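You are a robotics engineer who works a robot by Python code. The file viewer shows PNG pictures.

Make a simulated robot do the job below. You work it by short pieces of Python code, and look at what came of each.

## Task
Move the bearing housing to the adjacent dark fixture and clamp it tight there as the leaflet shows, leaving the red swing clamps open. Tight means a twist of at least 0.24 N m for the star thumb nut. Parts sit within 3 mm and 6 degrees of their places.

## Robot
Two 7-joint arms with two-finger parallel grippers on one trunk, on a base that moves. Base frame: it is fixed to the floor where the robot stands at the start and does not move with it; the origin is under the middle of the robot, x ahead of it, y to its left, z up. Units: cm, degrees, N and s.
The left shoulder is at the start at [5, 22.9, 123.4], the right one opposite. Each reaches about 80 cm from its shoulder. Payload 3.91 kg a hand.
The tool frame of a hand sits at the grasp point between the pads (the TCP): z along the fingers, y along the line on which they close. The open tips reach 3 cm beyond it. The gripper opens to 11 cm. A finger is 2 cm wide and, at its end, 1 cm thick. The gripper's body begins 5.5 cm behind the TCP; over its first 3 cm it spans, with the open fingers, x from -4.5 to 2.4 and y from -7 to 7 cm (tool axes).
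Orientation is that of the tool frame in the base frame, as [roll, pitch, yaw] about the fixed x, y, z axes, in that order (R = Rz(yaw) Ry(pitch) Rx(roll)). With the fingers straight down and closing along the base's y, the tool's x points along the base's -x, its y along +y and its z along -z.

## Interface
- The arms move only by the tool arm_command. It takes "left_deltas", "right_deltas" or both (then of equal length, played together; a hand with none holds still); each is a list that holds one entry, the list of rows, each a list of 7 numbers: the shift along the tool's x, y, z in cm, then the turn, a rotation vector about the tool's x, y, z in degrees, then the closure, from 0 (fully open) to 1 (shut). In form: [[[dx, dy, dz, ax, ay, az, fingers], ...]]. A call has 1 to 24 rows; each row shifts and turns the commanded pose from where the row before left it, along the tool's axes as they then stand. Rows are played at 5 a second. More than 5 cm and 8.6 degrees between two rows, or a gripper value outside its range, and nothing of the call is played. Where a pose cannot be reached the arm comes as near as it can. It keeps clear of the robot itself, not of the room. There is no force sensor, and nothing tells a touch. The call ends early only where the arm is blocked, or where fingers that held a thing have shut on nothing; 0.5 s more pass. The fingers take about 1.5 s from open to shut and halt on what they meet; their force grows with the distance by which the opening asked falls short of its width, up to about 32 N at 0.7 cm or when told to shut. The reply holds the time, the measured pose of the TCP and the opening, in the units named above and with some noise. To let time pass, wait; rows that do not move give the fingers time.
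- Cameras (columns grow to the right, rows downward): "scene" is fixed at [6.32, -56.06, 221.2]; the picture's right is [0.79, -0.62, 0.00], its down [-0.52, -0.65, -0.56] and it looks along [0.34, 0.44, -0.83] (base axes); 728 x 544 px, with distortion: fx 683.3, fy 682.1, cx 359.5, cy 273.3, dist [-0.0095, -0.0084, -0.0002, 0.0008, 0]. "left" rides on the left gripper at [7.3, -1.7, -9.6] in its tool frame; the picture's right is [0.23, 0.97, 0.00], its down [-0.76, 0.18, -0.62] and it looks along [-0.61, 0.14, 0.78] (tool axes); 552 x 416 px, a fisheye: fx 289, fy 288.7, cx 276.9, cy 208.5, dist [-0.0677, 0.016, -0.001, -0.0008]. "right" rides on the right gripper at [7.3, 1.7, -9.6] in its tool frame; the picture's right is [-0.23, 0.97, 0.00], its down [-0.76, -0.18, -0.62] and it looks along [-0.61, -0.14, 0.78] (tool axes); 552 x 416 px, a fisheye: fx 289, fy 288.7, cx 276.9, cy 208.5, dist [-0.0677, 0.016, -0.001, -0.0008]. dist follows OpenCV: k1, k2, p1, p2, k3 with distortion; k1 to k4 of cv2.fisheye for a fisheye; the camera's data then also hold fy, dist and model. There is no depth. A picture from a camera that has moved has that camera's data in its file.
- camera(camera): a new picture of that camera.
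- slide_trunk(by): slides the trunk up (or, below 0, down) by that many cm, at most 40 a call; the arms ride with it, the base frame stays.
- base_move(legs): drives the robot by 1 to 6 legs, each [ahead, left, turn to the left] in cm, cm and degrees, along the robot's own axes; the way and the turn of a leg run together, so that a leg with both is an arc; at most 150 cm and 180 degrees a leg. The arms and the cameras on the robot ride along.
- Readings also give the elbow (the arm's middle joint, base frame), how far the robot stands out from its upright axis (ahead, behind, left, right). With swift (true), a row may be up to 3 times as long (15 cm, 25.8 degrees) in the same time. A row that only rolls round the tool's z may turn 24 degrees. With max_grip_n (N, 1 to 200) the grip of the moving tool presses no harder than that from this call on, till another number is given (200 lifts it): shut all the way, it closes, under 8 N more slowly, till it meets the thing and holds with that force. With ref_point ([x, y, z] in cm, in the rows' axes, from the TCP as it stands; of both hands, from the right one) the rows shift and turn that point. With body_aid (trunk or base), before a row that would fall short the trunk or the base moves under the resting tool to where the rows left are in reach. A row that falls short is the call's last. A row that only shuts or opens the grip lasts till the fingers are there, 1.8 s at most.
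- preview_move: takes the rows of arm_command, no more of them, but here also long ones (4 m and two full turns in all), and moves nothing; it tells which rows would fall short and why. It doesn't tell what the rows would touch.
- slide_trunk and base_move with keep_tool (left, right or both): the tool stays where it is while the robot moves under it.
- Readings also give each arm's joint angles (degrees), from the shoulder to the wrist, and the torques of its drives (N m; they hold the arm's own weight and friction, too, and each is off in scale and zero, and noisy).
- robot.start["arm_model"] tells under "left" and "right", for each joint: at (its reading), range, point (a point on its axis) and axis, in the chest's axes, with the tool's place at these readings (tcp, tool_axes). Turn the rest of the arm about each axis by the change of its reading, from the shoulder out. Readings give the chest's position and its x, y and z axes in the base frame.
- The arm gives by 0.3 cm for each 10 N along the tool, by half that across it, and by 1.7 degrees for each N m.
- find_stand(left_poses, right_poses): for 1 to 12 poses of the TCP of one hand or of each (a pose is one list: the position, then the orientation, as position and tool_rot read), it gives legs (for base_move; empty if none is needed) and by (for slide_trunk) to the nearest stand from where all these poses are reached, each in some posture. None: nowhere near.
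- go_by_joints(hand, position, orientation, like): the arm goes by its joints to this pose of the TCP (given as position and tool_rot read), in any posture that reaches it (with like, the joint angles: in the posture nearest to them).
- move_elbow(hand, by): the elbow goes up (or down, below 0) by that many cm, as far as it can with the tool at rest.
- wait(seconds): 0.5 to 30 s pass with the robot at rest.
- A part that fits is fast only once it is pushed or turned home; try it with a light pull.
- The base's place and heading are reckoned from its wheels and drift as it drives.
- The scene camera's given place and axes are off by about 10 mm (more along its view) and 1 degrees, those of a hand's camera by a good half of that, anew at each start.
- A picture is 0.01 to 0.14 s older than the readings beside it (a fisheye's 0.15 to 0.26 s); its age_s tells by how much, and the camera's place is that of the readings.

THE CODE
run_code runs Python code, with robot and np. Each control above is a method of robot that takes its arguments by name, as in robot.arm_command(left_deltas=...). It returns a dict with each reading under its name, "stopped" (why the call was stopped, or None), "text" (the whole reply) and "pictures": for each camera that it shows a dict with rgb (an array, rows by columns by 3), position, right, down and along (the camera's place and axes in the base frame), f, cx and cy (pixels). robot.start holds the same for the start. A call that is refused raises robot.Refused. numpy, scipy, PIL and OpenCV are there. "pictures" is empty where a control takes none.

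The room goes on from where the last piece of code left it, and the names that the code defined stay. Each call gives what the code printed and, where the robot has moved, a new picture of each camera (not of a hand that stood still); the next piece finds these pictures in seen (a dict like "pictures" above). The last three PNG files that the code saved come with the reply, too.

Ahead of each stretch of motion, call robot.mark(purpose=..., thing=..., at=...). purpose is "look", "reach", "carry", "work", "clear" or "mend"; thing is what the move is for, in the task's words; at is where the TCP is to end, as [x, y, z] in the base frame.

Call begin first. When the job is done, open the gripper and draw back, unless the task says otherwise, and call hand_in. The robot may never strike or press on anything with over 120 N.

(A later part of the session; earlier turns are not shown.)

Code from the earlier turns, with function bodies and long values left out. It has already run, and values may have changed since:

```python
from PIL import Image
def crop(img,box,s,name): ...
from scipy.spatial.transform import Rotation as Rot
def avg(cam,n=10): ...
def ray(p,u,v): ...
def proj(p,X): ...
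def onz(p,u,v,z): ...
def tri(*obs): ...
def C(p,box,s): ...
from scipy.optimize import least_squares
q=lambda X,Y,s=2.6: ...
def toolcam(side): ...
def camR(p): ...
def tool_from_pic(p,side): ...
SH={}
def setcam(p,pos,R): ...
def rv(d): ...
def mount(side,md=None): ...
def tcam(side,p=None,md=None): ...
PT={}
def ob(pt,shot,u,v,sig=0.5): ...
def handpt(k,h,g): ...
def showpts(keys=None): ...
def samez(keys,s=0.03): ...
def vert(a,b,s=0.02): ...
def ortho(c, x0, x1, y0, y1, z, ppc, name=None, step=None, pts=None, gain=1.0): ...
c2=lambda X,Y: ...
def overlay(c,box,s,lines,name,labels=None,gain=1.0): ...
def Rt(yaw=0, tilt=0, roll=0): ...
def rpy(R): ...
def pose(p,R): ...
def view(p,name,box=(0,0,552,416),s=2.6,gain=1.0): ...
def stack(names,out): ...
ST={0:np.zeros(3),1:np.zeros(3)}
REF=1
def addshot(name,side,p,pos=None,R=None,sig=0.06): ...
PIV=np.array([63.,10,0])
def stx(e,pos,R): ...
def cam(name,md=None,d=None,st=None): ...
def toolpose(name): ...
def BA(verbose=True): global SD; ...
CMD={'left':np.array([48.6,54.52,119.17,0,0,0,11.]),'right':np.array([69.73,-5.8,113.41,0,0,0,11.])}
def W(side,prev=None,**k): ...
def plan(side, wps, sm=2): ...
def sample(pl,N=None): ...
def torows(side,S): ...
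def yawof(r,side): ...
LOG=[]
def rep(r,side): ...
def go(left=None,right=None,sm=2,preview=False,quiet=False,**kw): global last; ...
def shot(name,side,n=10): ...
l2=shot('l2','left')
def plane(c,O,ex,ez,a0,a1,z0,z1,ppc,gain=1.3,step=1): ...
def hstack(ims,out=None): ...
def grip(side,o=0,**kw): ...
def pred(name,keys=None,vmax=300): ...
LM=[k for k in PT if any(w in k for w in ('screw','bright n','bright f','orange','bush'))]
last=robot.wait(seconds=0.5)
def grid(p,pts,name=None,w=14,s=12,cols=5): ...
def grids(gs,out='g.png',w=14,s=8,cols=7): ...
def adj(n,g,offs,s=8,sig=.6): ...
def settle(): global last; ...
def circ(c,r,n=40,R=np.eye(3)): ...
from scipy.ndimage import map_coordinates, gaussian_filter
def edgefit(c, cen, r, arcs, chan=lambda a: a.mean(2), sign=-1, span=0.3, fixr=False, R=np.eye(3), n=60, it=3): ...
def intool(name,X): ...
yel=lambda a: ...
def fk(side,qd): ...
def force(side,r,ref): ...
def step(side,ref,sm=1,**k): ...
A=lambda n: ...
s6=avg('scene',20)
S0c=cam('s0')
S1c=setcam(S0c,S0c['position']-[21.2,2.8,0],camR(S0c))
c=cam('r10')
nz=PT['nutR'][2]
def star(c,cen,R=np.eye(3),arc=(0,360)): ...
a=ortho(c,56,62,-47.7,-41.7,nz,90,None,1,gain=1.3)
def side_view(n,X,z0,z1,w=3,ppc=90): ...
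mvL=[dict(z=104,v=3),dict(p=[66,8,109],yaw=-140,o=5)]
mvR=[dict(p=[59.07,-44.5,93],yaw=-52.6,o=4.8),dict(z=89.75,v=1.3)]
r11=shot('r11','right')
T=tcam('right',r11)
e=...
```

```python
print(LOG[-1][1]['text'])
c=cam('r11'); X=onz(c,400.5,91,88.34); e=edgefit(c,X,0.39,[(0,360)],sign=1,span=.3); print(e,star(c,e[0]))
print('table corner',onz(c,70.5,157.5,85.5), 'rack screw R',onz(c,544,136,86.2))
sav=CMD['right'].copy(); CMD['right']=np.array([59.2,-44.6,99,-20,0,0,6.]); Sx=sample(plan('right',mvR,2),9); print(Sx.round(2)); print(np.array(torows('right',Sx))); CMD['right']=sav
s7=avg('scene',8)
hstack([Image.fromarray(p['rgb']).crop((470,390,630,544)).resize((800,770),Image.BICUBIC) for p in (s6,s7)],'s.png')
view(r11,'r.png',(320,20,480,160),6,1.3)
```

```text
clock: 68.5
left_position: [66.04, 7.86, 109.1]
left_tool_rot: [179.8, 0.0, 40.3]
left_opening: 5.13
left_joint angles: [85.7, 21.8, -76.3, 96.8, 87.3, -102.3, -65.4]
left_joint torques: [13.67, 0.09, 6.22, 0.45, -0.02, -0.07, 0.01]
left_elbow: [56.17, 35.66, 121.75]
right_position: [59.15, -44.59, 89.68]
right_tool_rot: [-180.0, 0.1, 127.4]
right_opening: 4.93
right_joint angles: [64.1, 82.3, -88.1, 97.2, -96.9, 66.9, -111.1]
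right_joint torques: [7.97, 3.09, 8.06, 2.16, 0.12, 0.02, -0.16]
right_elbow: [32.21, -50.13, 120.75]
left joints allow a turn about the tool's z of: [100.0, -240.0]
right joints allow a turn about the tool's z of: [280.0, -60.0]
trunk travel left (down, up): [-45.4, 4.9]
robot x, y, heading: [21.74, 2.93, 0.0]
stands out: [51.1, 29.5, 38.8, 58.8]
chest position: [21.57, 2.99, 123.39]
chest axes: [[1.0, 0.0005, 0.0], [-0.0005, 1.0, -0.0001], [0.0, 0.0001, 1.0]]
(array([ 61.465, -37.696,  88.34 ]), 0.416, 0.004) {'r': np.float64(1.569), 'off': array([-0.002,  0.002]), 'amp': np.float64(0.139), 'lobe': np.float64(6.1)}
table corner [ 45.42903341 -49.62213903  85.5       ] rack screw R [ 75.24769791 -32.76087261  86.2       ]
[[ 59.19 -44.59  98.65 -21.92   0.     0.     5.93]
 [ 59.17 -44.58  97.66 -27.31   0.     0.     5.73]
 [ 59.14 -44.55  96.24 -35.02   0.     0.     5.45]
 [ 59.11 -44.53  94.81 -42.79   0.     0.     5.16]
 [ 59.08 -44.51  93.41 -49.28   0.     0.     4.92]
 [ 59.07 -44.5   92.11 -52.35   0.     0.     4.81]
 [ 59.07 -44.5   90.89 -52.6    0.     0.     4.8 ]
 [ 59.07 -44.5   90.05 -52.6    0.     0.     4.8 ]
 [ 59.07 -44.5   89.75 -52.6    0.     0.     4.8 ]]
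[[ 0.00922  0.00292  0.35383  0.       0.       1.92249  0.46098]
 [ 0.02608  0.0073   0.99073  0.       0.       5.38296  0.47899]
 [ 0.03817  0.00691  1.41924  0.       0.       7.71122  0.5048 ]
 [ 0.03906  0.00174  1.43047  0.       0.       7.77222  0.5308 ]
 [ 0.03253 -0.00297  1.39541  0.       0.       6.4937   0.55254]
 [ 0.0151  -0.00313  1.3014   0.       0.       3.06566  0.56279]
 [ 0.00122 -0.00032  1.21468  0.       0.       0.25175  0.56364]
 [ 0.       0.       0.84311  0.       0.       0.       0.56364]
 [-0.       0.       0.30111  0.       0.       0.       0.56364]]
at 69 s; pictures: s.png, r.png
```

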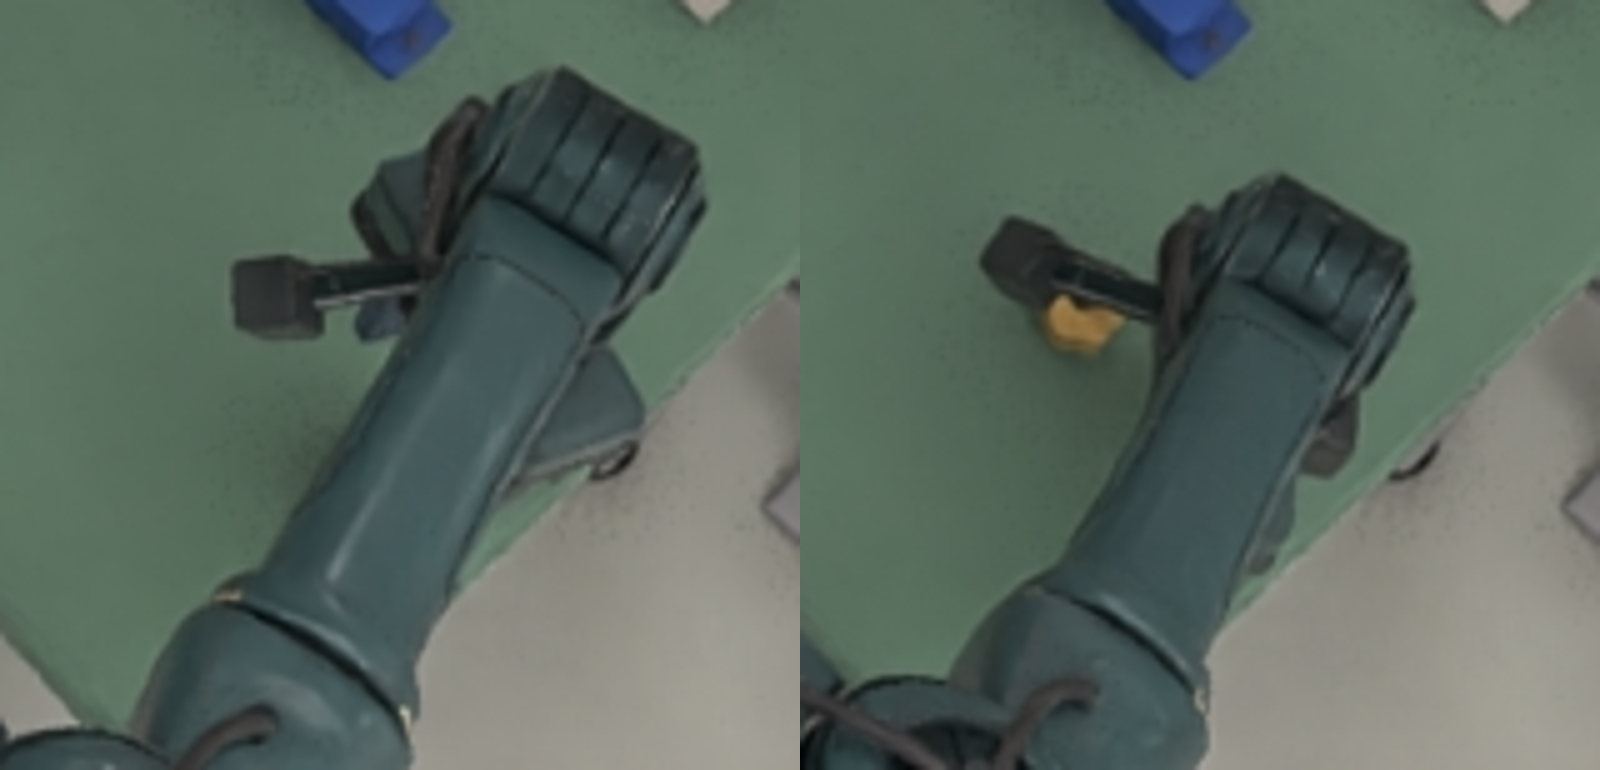

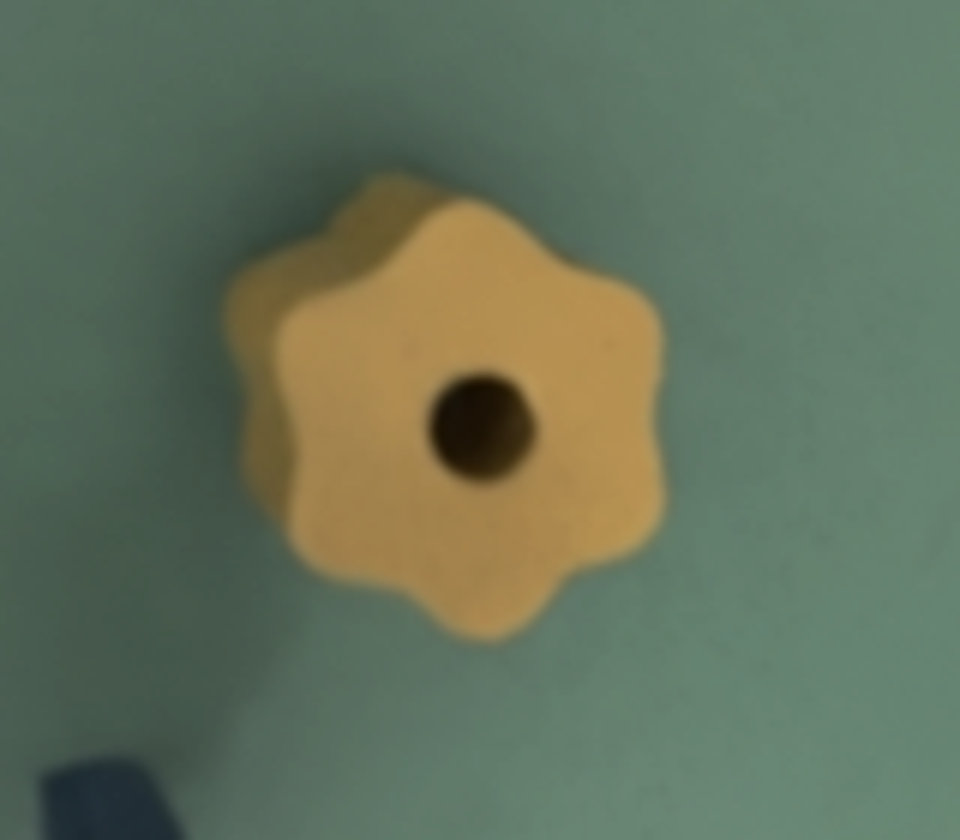

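```python
robot.mark(purpose='mend',thing='star thumb nut',at=[61.45,-37.62,89.75])
r=go(right=[dict(z=93.5,v=2.5),dict(p=[61.45,-37.62,93.5],yaw=-53.8,v=3),dict(z=92,v=1.3),dict(z=89.75,v=1.3)],sm=1.5); settle()
r12=shot('r12','right')
T=tcam('right',r12)
for z in (1.2,1.4,1.6):
    e=edgefit(T,[0,0,z],0.39,[(0,360)],sign=1,span=.33); print(e,star(T,e[0],arc=(80,280)))
view(r12,'r.png',(170,100,390,260),4,1.5)
```

```text
right cmd [ 61.45 -37.62  89.75 -53.8    0.     0.     4.8 ] err [0.1  0.06 0.16] [-0.1  0.2 -0.1] open 4.93 
   q [68.6, 74.8, -91.6, 101.5, -100.6, 69.4, -97.3] tq [8.41, 2.55, 8.08, 2.15, 0.04, -0.05, -0.1] stop None
r12 pic-cmd [array([ 0.12, -0.12,  0.06])] read-cmd [0.09 0.05 0.14] rot [-0.13 -0.19 -0.05]
(array([ 0.17 , -0.054,  1.2  ]), 0.39, 0.008) {'r': np.float64(1.621), 'off': array([ 0.121, -0.094]), 'amp': np.float64(0.108), 'lobe': np.float64(3.3)}
(array([ 0.03 , -0.086,  1.4  ]), 0.397, 0.008) {'r': np.float64(1.615), 'off': array([ 0.091, -0.071]), 'amp': np.float64(0.106), 'lobe': np.float64(2.4)}
(array([-0.109, -0.117,  1.6  ]), 0.404, 0.008) {'r': np.float64(1.644), 'off': array([ 0.092, -0.073]), 'amp': np.float64(0.109), 'lobe': np.float64(2.3)}
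at 72 s; pictures: scene, right, r.png
```

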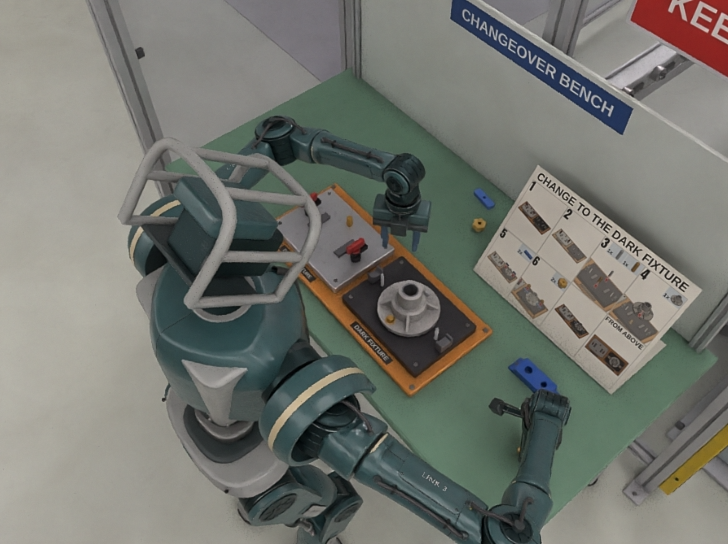

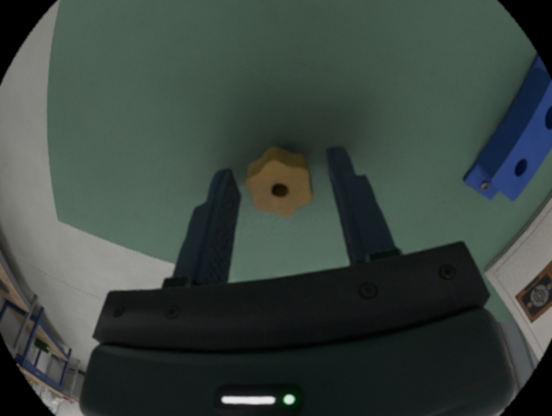

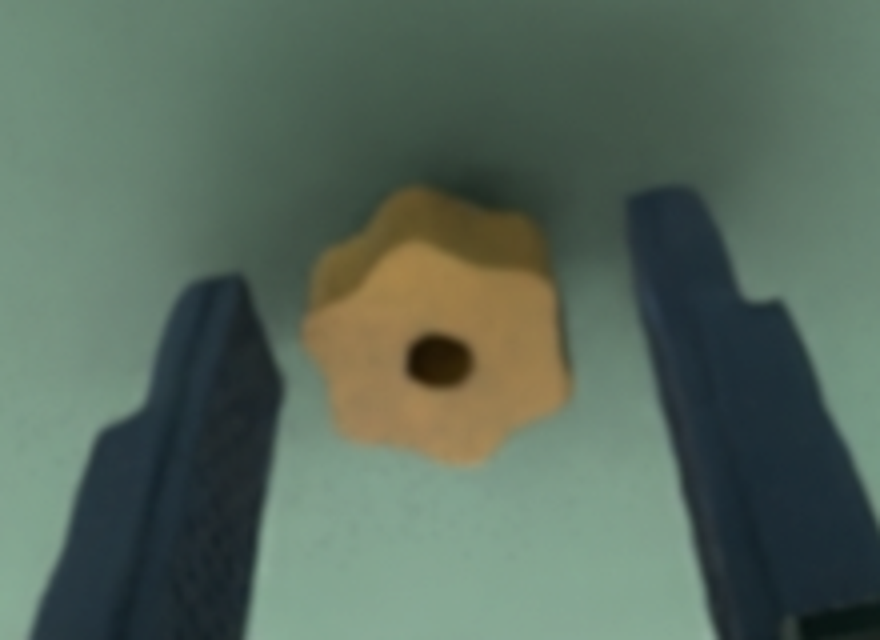

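```python
robot.mark(purpose='carry',thing='star thumb nut',at=[60,-28,105])
r=grip('right')
r=go(right=[dict(z=95,v=2.5),dict(p=[60,-28,105],yaw=-20)]); 
r13=shot('r13','right')
def star(c,cen,R=np.eye(3),arcs=((0,360),)):
    a_=c['rgb'].astype(float); img=a_[...,0]-0.5*a_[...,2]; out=[]
    for a in np.radians(np.concatenate([np.arange(*arc,3) for arc in arcs])):
        rr=np.linspace(1.25,1.9,81); uv=proj(c,cen+np.outer(rr,R@[np.cos(a),np.sin(a),0]))
        g_=-np.gradient(gaussian_filter(map_coordinates(img,[uv[:,1],uv[:,0]],order=3),2)); out.append((a,rr[np.argmax(g_)]))
    a,rr=np.array(out).T; A_=np.stack([a*0+1,np.cos(a),np.sin(a),np.cos(6*a),np.sin(6*a)],1)
    x=least_squares(lambda x:A_@x-rr,[1.6,0,0,0,0],loss='soft_l1',f_scale=.02).x
    return dict(r=float(round(x[0],3)),off=x[1:3].round(3).tolist(),amp=float(round(np.hypot(*x[3:]),3)),lobe=float(round(np.degrees(np.arctan2(x[4],x[3]))/6,1)))
for im in (r12,r13):
  T=tcam('right',im)
  for z in (1.4,):
    e=edgefit(T,[0,0,z],0.39,[(0,360)],sign=1,span=.33); print(e,star(T,e[0]))
hstack([Image.fromarray(np.clip(p['rgb']*1.5,0,255).astype(np.uint8)).crop((220,125,340,235)).resize((780,715),Image.BICUBIC) for p in (r12,r13)],'r.png')
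```

```text
right cmd [ 61.45 -37.62  89.75 -53.8    0.     0.     0.  ] err [0.1  0.05 0.14] [-0.1  0.2 -0.1] open 2.86 
   q [68.6, 74.8, -91.6, 101.5, -100.6, 69.4, -97.4] tq [8.89, 2.22, 7.95, 1.63, 0.14, 0.04, -0.2] stop None
right cmd [ 60. -28. 105. -20.   0.   0.   0.] err [-0.13  0.04  0.04] [-0.1  0.1  0.1] open 2.8 
   q [85.1, 71.9, -82.9, 119.4, -90.2, 92.7, -112.5] tq [8.88, 0.55, 8.43, 0.37, 0.16, 0.02, -0.2] stop None
r13 pic-cmd [array([-0.09,  0.02,  0.14])] read-cmd [-0.13  0.04  0.04] rot [ 0.01 -0.18 -0.16]
(array([ 0.03 , -0.086,  1.4  ]), 0.397, 0.008) {'r': 1.541, 'off': [-0.001, -0.004], 'amp': 0.138, 'lobe': 1.0}
(array([ 0.034, -0.019,  1.4  ]), 0.413, 0.008) {'r': 1.566, 'off': [0.035, -0.022], 'amp': 0.131, 'lobe': -1.3}
at 75 s; pictures: scene, right, r.png
```

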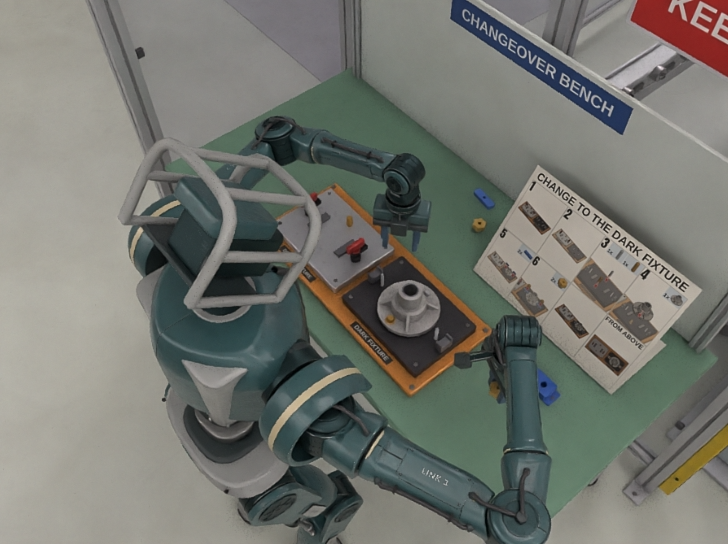

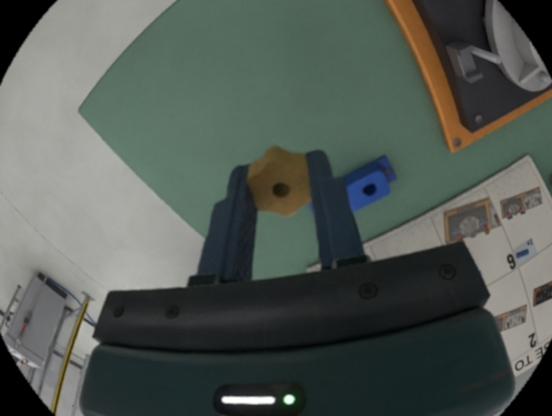

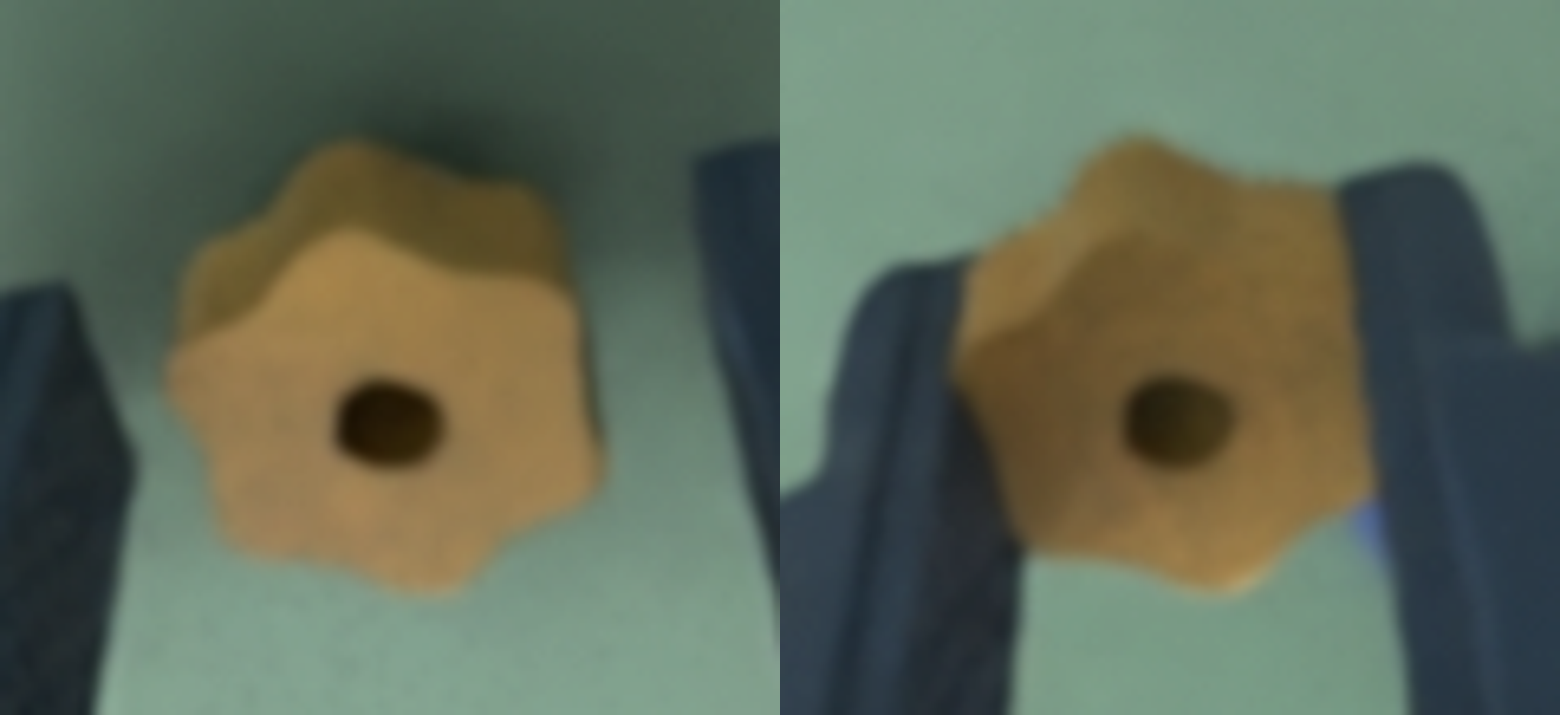

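```python
rB0=last; cmd0={k:v.copy() for k,v in CMD.items()}
robot.mark(purpose='reach',thing='blue strap clamps at the back of the bench',at=[66,8,109])
r=robot.base_move(legs=[[-8.8,16.7,-60]],keep_tool='left'); last=r; print(r['text'])
```

```text
clock: 84.0
left_position: [65.49, 6.84, 108.9]
left_tool_rot: [179.9, 0.2, 38.6]
left_opening: 5.13
left_joint angles: [78.8, 78.4, -68.3, 129.3, 95.1, -99.5, -29.2]
left_joint torques: [6.51, 1.82, 4.98, -0.43, -0.06, -0.09, 0.03]
left_elbow: [74.66, 35.04, 122.61]
right_position: [13.43, -27.42, 105.13]
right_tool_rot: [179.9, 0.2, 98.3]
right_opening: 2.8
right_joint angles: [84.7, 71.9, -83.1, 119.4, -90.6, 92.2, -112.5]
right_joint torques: [9.15, 0.02, 7.97, 0.95, 0.12, 0.09, -0.15]
right_elbow: [-15.38, -18.21, 122.9]
trunk travel left (down, up): [-45.6, 4.7]
robot x, y, heading: [22.31, 21.2, -61.6]
stands out: [43.1, 29.5, 59.4, 58.1]
chest position: [22.28, 21.07, 123.57]
chest axes: [[0.4794, -0.8776, 0.0002], [0.8776, 0.4794, -0.0001], [0.0, 0.0003, 1.0]]
at 84 s; pictures: scene, right, left
```

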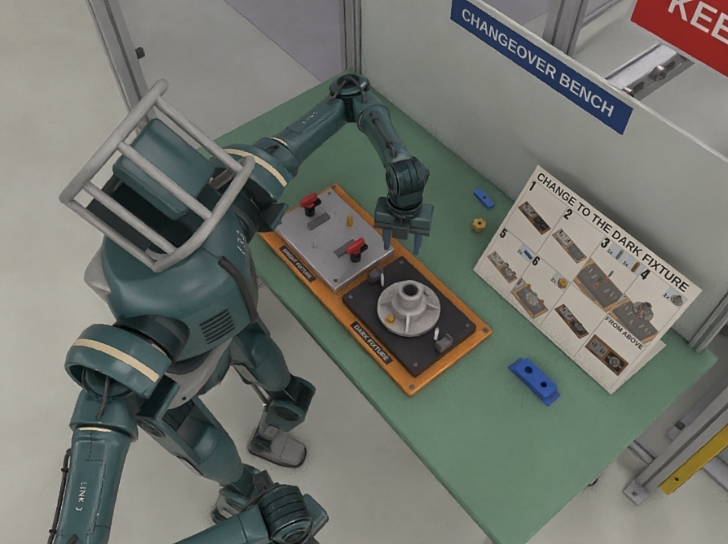

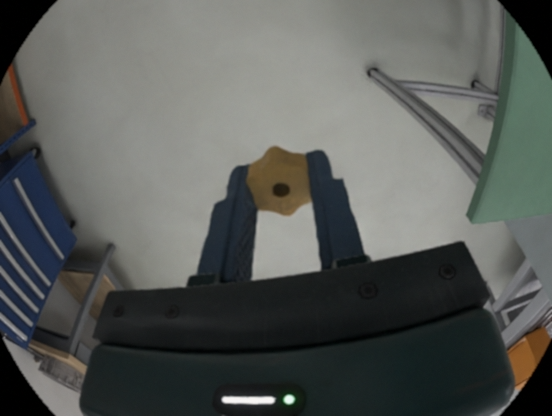

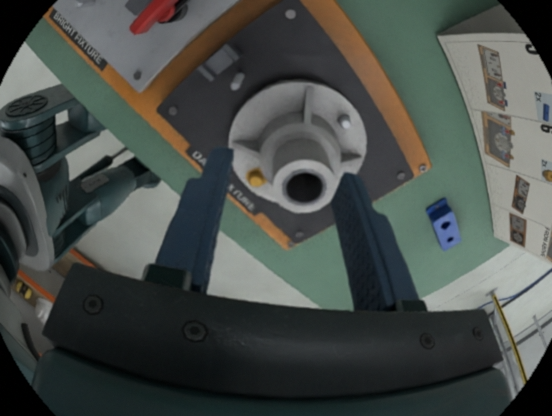

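```python
STAND=2; ST[2]=np.zeros(3)
settle()
def resync(side):
    r=last; pp,RR=tool_from_pic(robot.camera(camera=side)['pictures'][side],side)
    y1=yawof(r,side)[0]; y2=Rot.from_matrix(RR@np.diag([-1.,1,-1])).as_euler('ZYX',degrees=True)[0]; y2=(y2-y1+180)%360-180+y1
    CMD[side][:3]=(pp+r[side+'_position'])/2; CMD[side][3]=(y1+y2)/2; print(side,CMD[side].round(2))
resync('left'); resync('right')
l12=shot('l12','left')
K_=['dark screw far right','dark screw near left','dark screw far left','dark screw near right','orange far right','bright near right','stud L top']
gs={'l11':pred('l11',K_),'l12':pred('l12',K_)}; grids(gs,w=22,s=5)
```

```text
left [  65.55    6.85  108.95 -141.38    0.      0.      5.  ]
right [ 13.35 -27.43 105.05 -81.57   0.     0.     0.  ]
l12 pic-cmd [array([0.06, 0.03, 0.06])] read-cmd [-0.06 -0.03 -0.06] rot [-0.11  0.11  0.02]
at 85 s; pictures: scene, g.png
```

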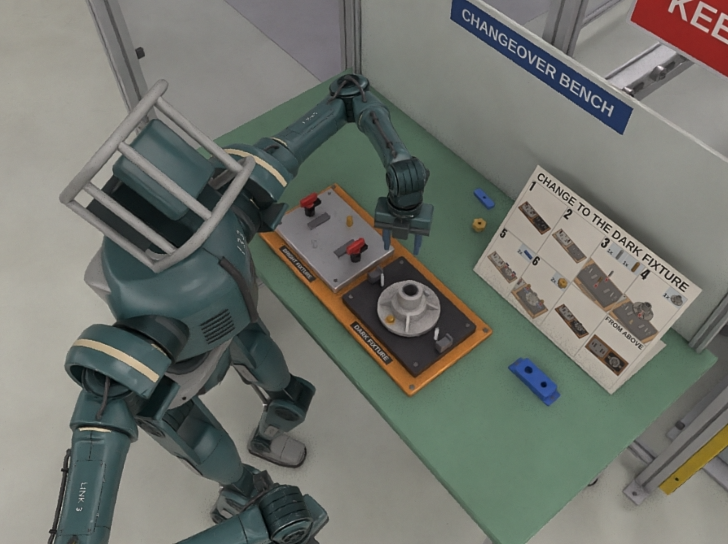

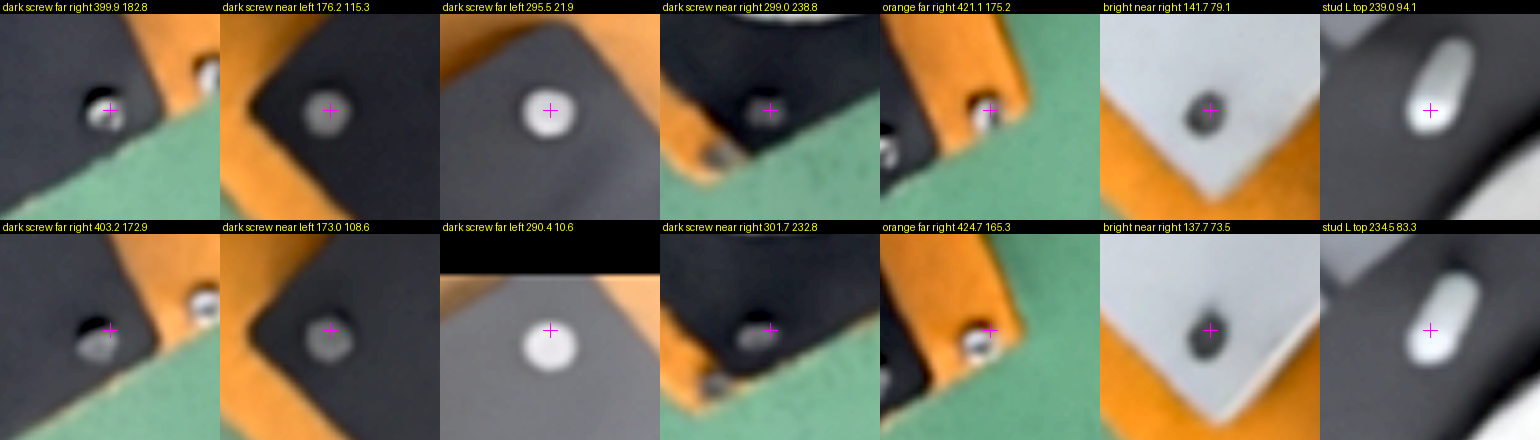

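```python
_addshot2=addshot
def addshot(name,side,p,pos=None,R=None,sig=0.14):
    _addshot2(name,side,p,pos,R,sig); SH[name]['asig']=0.1
for n in ('l11','l12','r11','r12','r13'): SH[n].update(sig=.14,asig=.1)
adj('l11',gs['l11'],dict(zip(K_,[(-4,6),(-2,4),(0,3),(-3,2),(-2,4),(-4,5),(0,4)])),s=5,sig=.5)
adj('l12',gs['l12'],dict(zip(K_,[(-13,15),(-1,10),(0,16),(-16,6),(-11,15),(-3,10),(0,15)])),s=5,sig=.5)
def rebase(k):
    # make stand k the reference
    global REF
    e=ST[k].copy(); Qi=rv([0,0,-e[2]])
    for n in PT: PT[n]=PIV+Qi@(PT[n]-PIV-[e[0],e[1],0])
    for s in ST:
        t=Qi@[ST[s][0]-e[0],ST[s][1]-e[1],0]; ST[s]=np.array([t[0],t[1],ST[s][2]-e[2]])
    REF=k
BA(False); rebase(2); BA(); showpts(['stud R top','stud L top','strap1','strap2','nutL'])
p1=PT['strap1']
mv=[dict(p=[p1[0]-3,p1[1]-3,104],yaw=-78),dict(p=[p1[0],p1[1],94],yaw=-60,o=4.2)]
go(mv,preview=True)
robot.mark(purpose='reach',thing='first blue strap',at=[float(p1[0]),float(p1[1]),94])
r=go(mv); settle(); l13=shot('l13','left')
ortho(cam('l13'),p1[0]-5,p1[0]+5,p1[1]-5,p1[1]+5,p1[2],90,'l.png',1,gain=1.4)
```

```text
right hand rms 0.47
left hand rms 0.43
scene [-0.28 -0.09 -0.03  0.85 -0.45  0.63] [0.52 0.49 0.34 0.17 0.19 0.14]
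right [-0.15 -0.29 -0.58 -0.71 -0.28 -0.01] [0.03 0.07 0.09 0.12 0.1  0.08]
left [-0.45 -0.49  0.95  0.03  0.28  0.2 ] [0.03 0.07 0.09 0.09 0.08 0.07]
[ 0.95  2.98  2.37 -6.36  2.46  4.49] {0: array([ 0.13,  0.  , -0.51]), 1: array([-0.24, -0.19, -0.59]), 2: array([0., 0., 0.])}
stud R top [63.41 -7.74 94.15] [0.15 0.16 0.13]
stud L top [63.49 10.41 94.21] [0.15 0.15 0.12]
strap1 [92.94 38.28 87.11] [0.2  0.19 0.16]
strap2 [102.54  15.88  87.11] [0.22 0.22 0.16]
nutL [94.73 10.   88.34] [0.22 0.24 0.16]
14 every row is in reach
left cmd [ 92.94  38.28  94.   -60.     0.     0.     4.2 ] err [ 0.15 -0.11 -0.09] [-0.1  0.2  0.1] open 4.24 
   q [71.6, 107.5, -100.9, 75.7, 103.5, -63.8, -34.2] tq [1.33, 4.38, 5.31, -1.3, -0.03, -0.13, 0.01] stop None
l13 pic-cmd [array([ 0.14, -0.09,  0.03])] read-cmd [ 0.16 -0.11 -0.08] rot [-0.18 -0.12 -0.12]
at 89 s; pictures: scene, left, l.png
```

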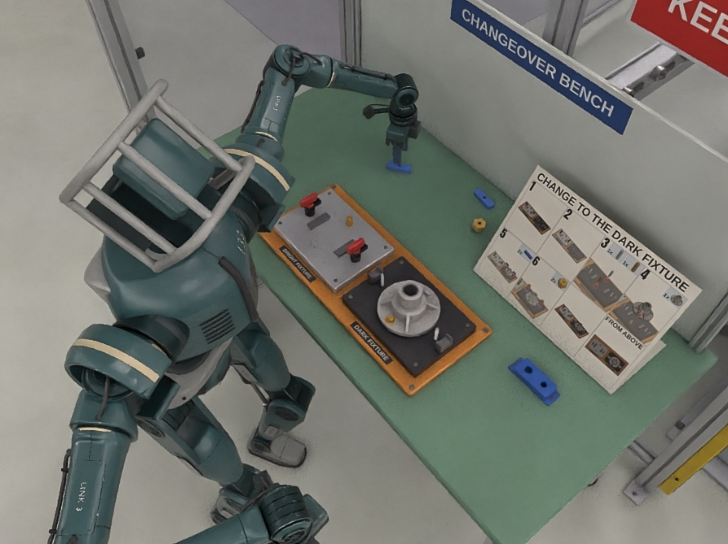

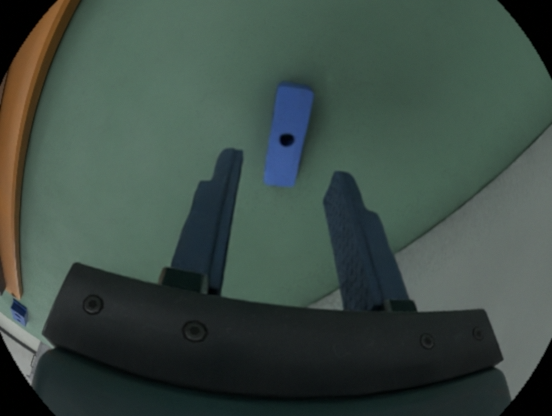

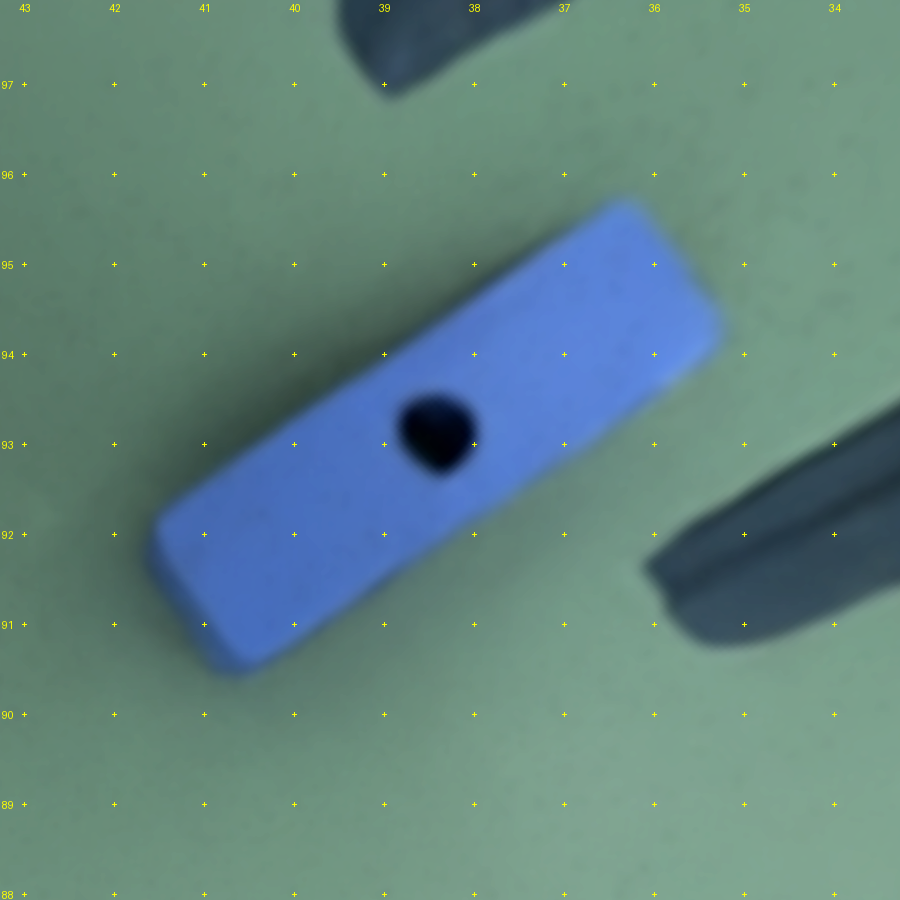

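```python
blue=lambda a:a[...,2]-a[...,1]
c=cam('l13'); e=edgefit(c,[93.13,38.42,87.11],0.44,[(0,360)],sign=1,span=.25); print(e)
ob('strap1','l13',*proj(c,e[0])[0],0.4)
tgt=CMD['left'][:3]+e[0]-toolpose('l13')[0]; print(tgt)
robot.mark(purpose='reach',thing='first blue strap',at=[float(tgt[0]),float(tgt[1]),89.2])
ref=last
r=go([dict(p=[tgt[0],tgt[1],91],yaw=-55.3,o=3.6,v=2),dict(z=89.2,v=1.0)],sm=1.5); print(force('left',r,ref))
T=tcam('left',avg('left',4)); e=edgefit(T,[0,0,2.1],0.44,[(0,360)],sign=1,span=.35); print(e)
if np.hypot(*e[0][:2])<0.35 and e[2]<0.03 and 0.38<e[1]<0.5:
    r=grip('left'); l14=shot('l14','left')
    print(edgefit(tcam('left',l14),[0,0,2.1],0.44,[(0,360)],sign=1,span=.35))
    view(l14,'l.png',(180,90,400,280),4,1.5)
```

```text
(array([93.135, 38.419, 87.11 ]), 0.417, 0.01)
[92.98339924 38.51543479 87.13639942]
left cmd [ 92.98  38.52  89.2  -55.3    0.     0.     3.6 ] err [ 0.12 -0.19 -0.14] [-0.1  0.2 -0. ] open 3.76 
   q [70.2, 102.5, -109.6, 71.6, 109.2, -54.9, -31.9] tq [0.54, 4.83, 4.58, -1.72, -0.04, -0.05, 0.0] stop None
[ 0.5  0.5 -1.7]
(array([0.019, 0.226, 2.1  ]), 0.429, 0.009)
left cmd [ 92.98  38.52  89.2  -55.3    0.     0.     0.  ] err [ 0.13 -0.18 -0.14] [-0.1  0.2  0.1] open 1.97 
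   q [70.2, 102.5, -109.6, 71.6, 109.1, -54.9, -31.9] tq [1.23, 5.23, 4.24, -0.91, 0.01, -0.03, 0.06] stop None
l14 pic-cmd [array([ 0.17, -0.22, -0.25])] read-cmd [ 0.13 -0.18 -0.14] rot [-0.08 -0.18 -0.05]
(array([-0.018,  0.035,  2.1  ]), 0.443, 0.008)
at 91 s; pictures: scene, left, l.png
```

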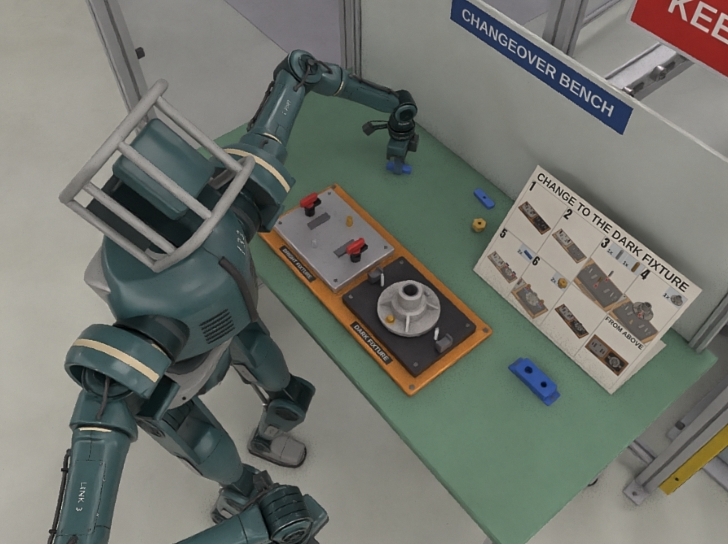

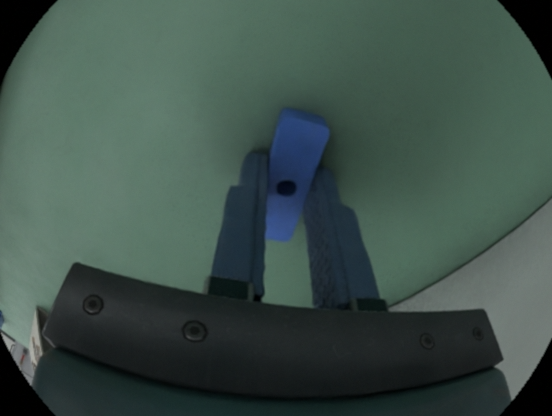

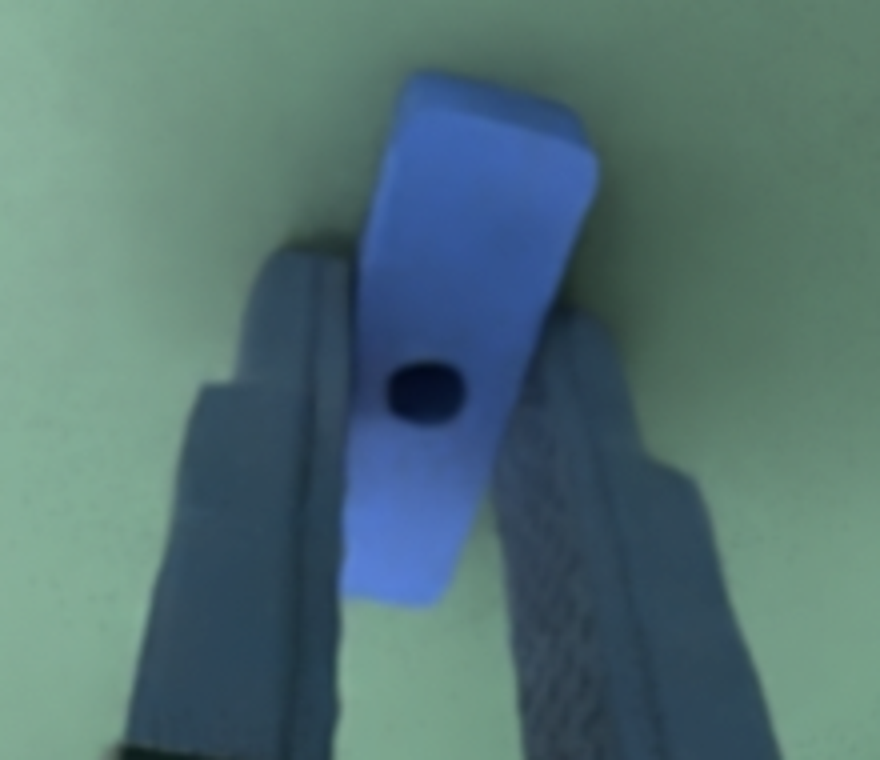

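```python
sL=PT['stud L top']
robot.mark(purpose='carry',thing='first blue strap',at=[float(sL[0]),float(sL[1]),98.3])
mv=[dict(z=94,v=2.5),dict(p=[84,30,102.5],yaw=-66),dict(p=[sL[0],sL[1],102.5],yaw=-90.1),dict(z=98.3,v=1.8)]
go(mv,preview=True); r=go(mv); settle(); l15=shot('l15','left')
view(l15,'l.png',(0,0,552,310),2.6,1.3)
gs={'l15':pred('l15',LM+['stud L top'],290)}; grids(gs)
```

```text
17 every row is in reach
left cmd [ 63.49  10.41  98.3  -90.1    0.     0.     0.  ] err [ 0.03 -0.04  0.08] [ 0.   0.3 -0.2] open 1.97 
   q [65.4, 84.6, -79.7, 136.7, 78.0, -81.6, 24.0] tq [5.27, 2.97, 4.97, 0.89, -0.13, 0.06, 0.02] stop None
l15 pic-cmd [array([-0.04,  0.1 ,  0.02])] read-cmd [ 0.03 -0.06  0.03] rot [-0.29  0.19  0.18]
at 95 s; pictures: scene, left, l.png, g.png
```

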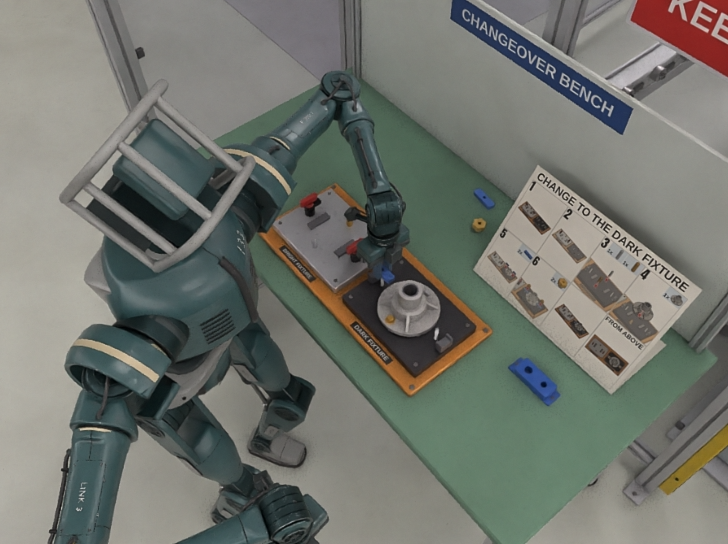

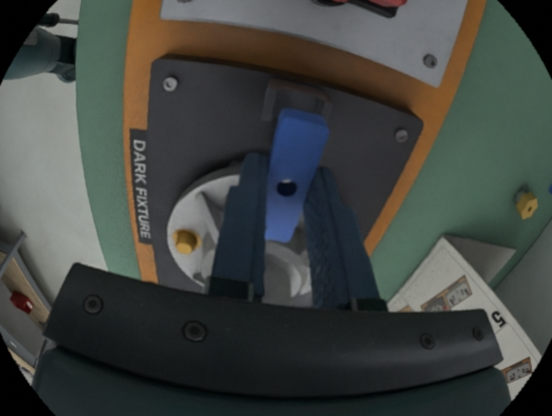

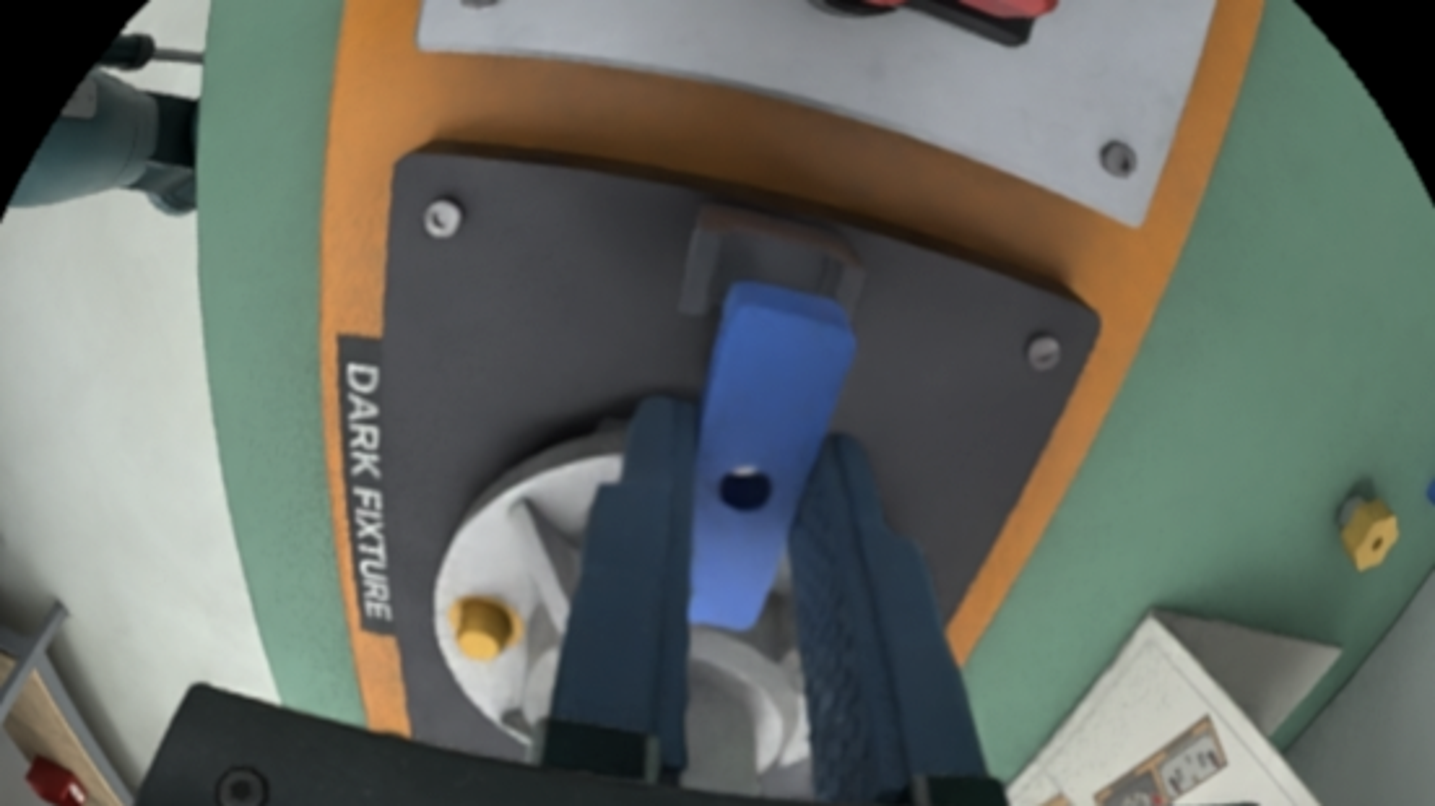

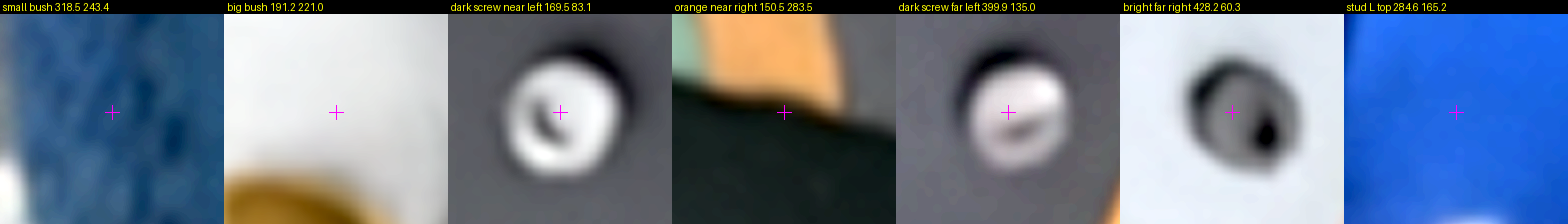

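```python
adj('l15',gs['l15'],{'dark screw near left':(2,7),'dark screw far left':(12,4),'bright far right':(14,6)},sig=.4)
ob('nutL','l15',*q(1377,544),0.6)
BA(False); print(toolpose('l15')[0],SH['l15']['d'].round(2)); print('stud in tool',intool('l15',PT['stud L top']).round(3), intool('l15',PT['stud R top']).round(3))
ctr=np.mean([PT[k] for k in PT if k.startswith('dark screw')],0); print(ctr,(PT['big bush']+PT['small bush'])/2,(PT['stud L top']+PT['stud R top'])/2,PT['stud L top']-PT['stud R top'])
def edge1(c,P0,dirn,along,half,chan,sign=-1,span=.3,n=9):
    img=chan(c['rgb'].astype(float)); out=[]; ts=np.linspace(*half,n) if np.ndim(half) else np.linspace(-half,half,n)
    for t in ts:
        rr=np.linspace(-span,span,81); uv=proj(c,np.array(P0)+t*np.array(along)+np.outer(rr,dirn))
        g_=sign*np.gradient(gaussian_filter(map_coordinates(img,[uv[:,1],uv[:,0]],order=3),1.5)); i=np.argmax(g_)
        w=np.clip(g_-0.6*g_[i],0,None)*(abs(np.arange(81)-i)<16); out.append(w@rr/(w.sum()+1e-9))
    return np.array(out)
def strapfit(c,cen,ang,R=np.eye(3)):
    a=np.radians(ang); u=R@[np.cos(a),np.sin(a),0]; v=R@[-np.sin(a),np.cos(a),0]; cen=np.array(cen,float); bl=lambda a:a[...,2]-0.5*a[...,1]
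    e1=3.2+np.median(edge1(c,cen+3.2*u,u,v,.5,lambda a:a[...,2],span=.2)); e2=3.2+np.median(edge1(c,cen-3.2*u,-u,v,.5,lambda a:a[...,2]-a[...,0]))
    return dict(e1=round(e1,3),e2=round(e2,3),L=round(e1+e2,3))
c=cam('l13'); e=edgefit(c,PT['strap1'],.42,[(0,360)],sign=1); print(e,strapfit(c,e[0],124.7))
for im in (l14,l15):
  T=tcam('left',im)
  for z in (1.8,1.95,2.1):
    e=edgefit(T,[0,0,z],0.44,[(50,310)],sign=1,span=.3); print(e,strapfit(T,e[0],0))
overlay(T,(240,70,340,250),6,[circ([0.09,0,1.95],.44),circ([0.09,0,3.15],.44),circ(intool('l15',PT['stud L top']),.3)],'l.png',gain=1.5)
```

```text
[63.49082379 10.45931114 98.21494534] [ 0.01  0.03 -0.11 -0.    0.   -0.03]
stud in tool [0.005 0.086 4.002] [-18.155   0.005   4.158]
[63.55486863  1.3565254  90.0828102 ] [63.54864632  1.34482629 89.85340125] [63.53136296  1.36388247 94.18143264] [ 0.06391761 18.16077259  0.06266886]
(array([93.057, 38.359, 87.087]), 0.418, 0.01) {'e1': np.float64(3.274), 'e2': np.float64(3.308), 'L': np.float64(6.582)}
(array([ 0.187, -0.029,  1.8  ]), 0.434, 0.006) {'e1': np.float64(3.235), 'e2': np.float64(3.203), 'L': np.float64(6.438)}
(array([0.088, 0.001, 1.95 ]), 0.44, 0.006) {'e1': np.float64(3.282), 'e2': np.float64(3.249), 'L': np.float64(6.531)}
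(array([-0.01 ,  0.031,  2.1  ]), 0.446, 0.006) {'e1': np.float64(3.328), 'e2': np.float64(3.296), 'L': np.float64(6.624)}
(array([ 0.185, -0.02 ,  1.8  ]), 0.432, 0.005) {'e1': np.float64(3.208), 'e2': np.float64(3.211), 'L': np.float64(6.419)}
(array([0.087, 0.01 , 1.95 ]), 0.439, 0.005) {'e1': np.float64(3.253), 'e2': np.float64(3.258), 'L': np.float64(6.512)}
(array([-0.012,  0.04 ,  2.1  ]), 0.445, 0.005) {'e1': np.float64(3.301), 'e2': np.float64(3.304), 'L': np.float64(6.605)}
at 95 s; pictures: l.png
```

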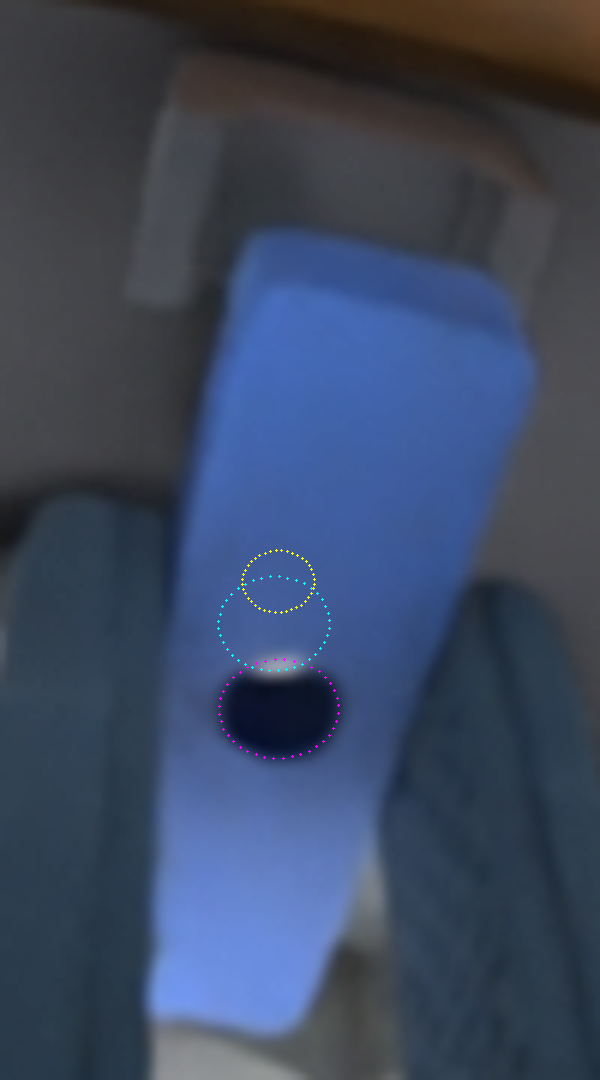

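```python
ref=last
robot.mark(purpose='carry',thing='first blue strap onto the left stud',at=[63.545,10.4,95.2])
F_=step('left',ref,p=[63.545,10.4,96.8],v=0.5)
if F_[2]>-5:
    for z in (95.4,95.1,94.85):
        F_=step('left',ref,z=z)
        if F_[2]<-5: break
l16=shot('l16','left'); view(l16,'l.png',(130,40,450,290),3.5,1.5)
```

```text
cmd [ 63.54  10.4   96.8  -90.1 ] err [ 0.12 -0.19  0.04] [ 0.1  0.3 -0.2] F [ 0.2  0.2 -0.1] t7 -0.05 open 1.97
cmd [ 63.54  10.4   95.4  -90.1 ] err [ 0.14 -0.01  0.1 ] [ 0.   0.3 -0.2] F [-0.1 -0.1 -0.3] t7 0.05 open 1.97
cmd [ 63.54  10.4   95.1  -90.1 ] err [ 0.   -0.12  0.06] [ 0.   0.3 -0.1] F [-0.1 -0.8 -0.9] t7 0.03 open 1.97
cmd [ 63.54  10.4   94.85 -90.1 ] err [-0.01 -0.13  0.29] [0.  0.2 0. ] F [-0.2 -0.9 -6.2] t7 0.05 open 1.97
l16 pic-cmd [array([ 0.  , -0.24,  0.34])] read-cmd [-0.01 -0.13  0.29] rot [-0.18 -0.01  0.14]
at 99 s; pictures: scene, left, l.png
```

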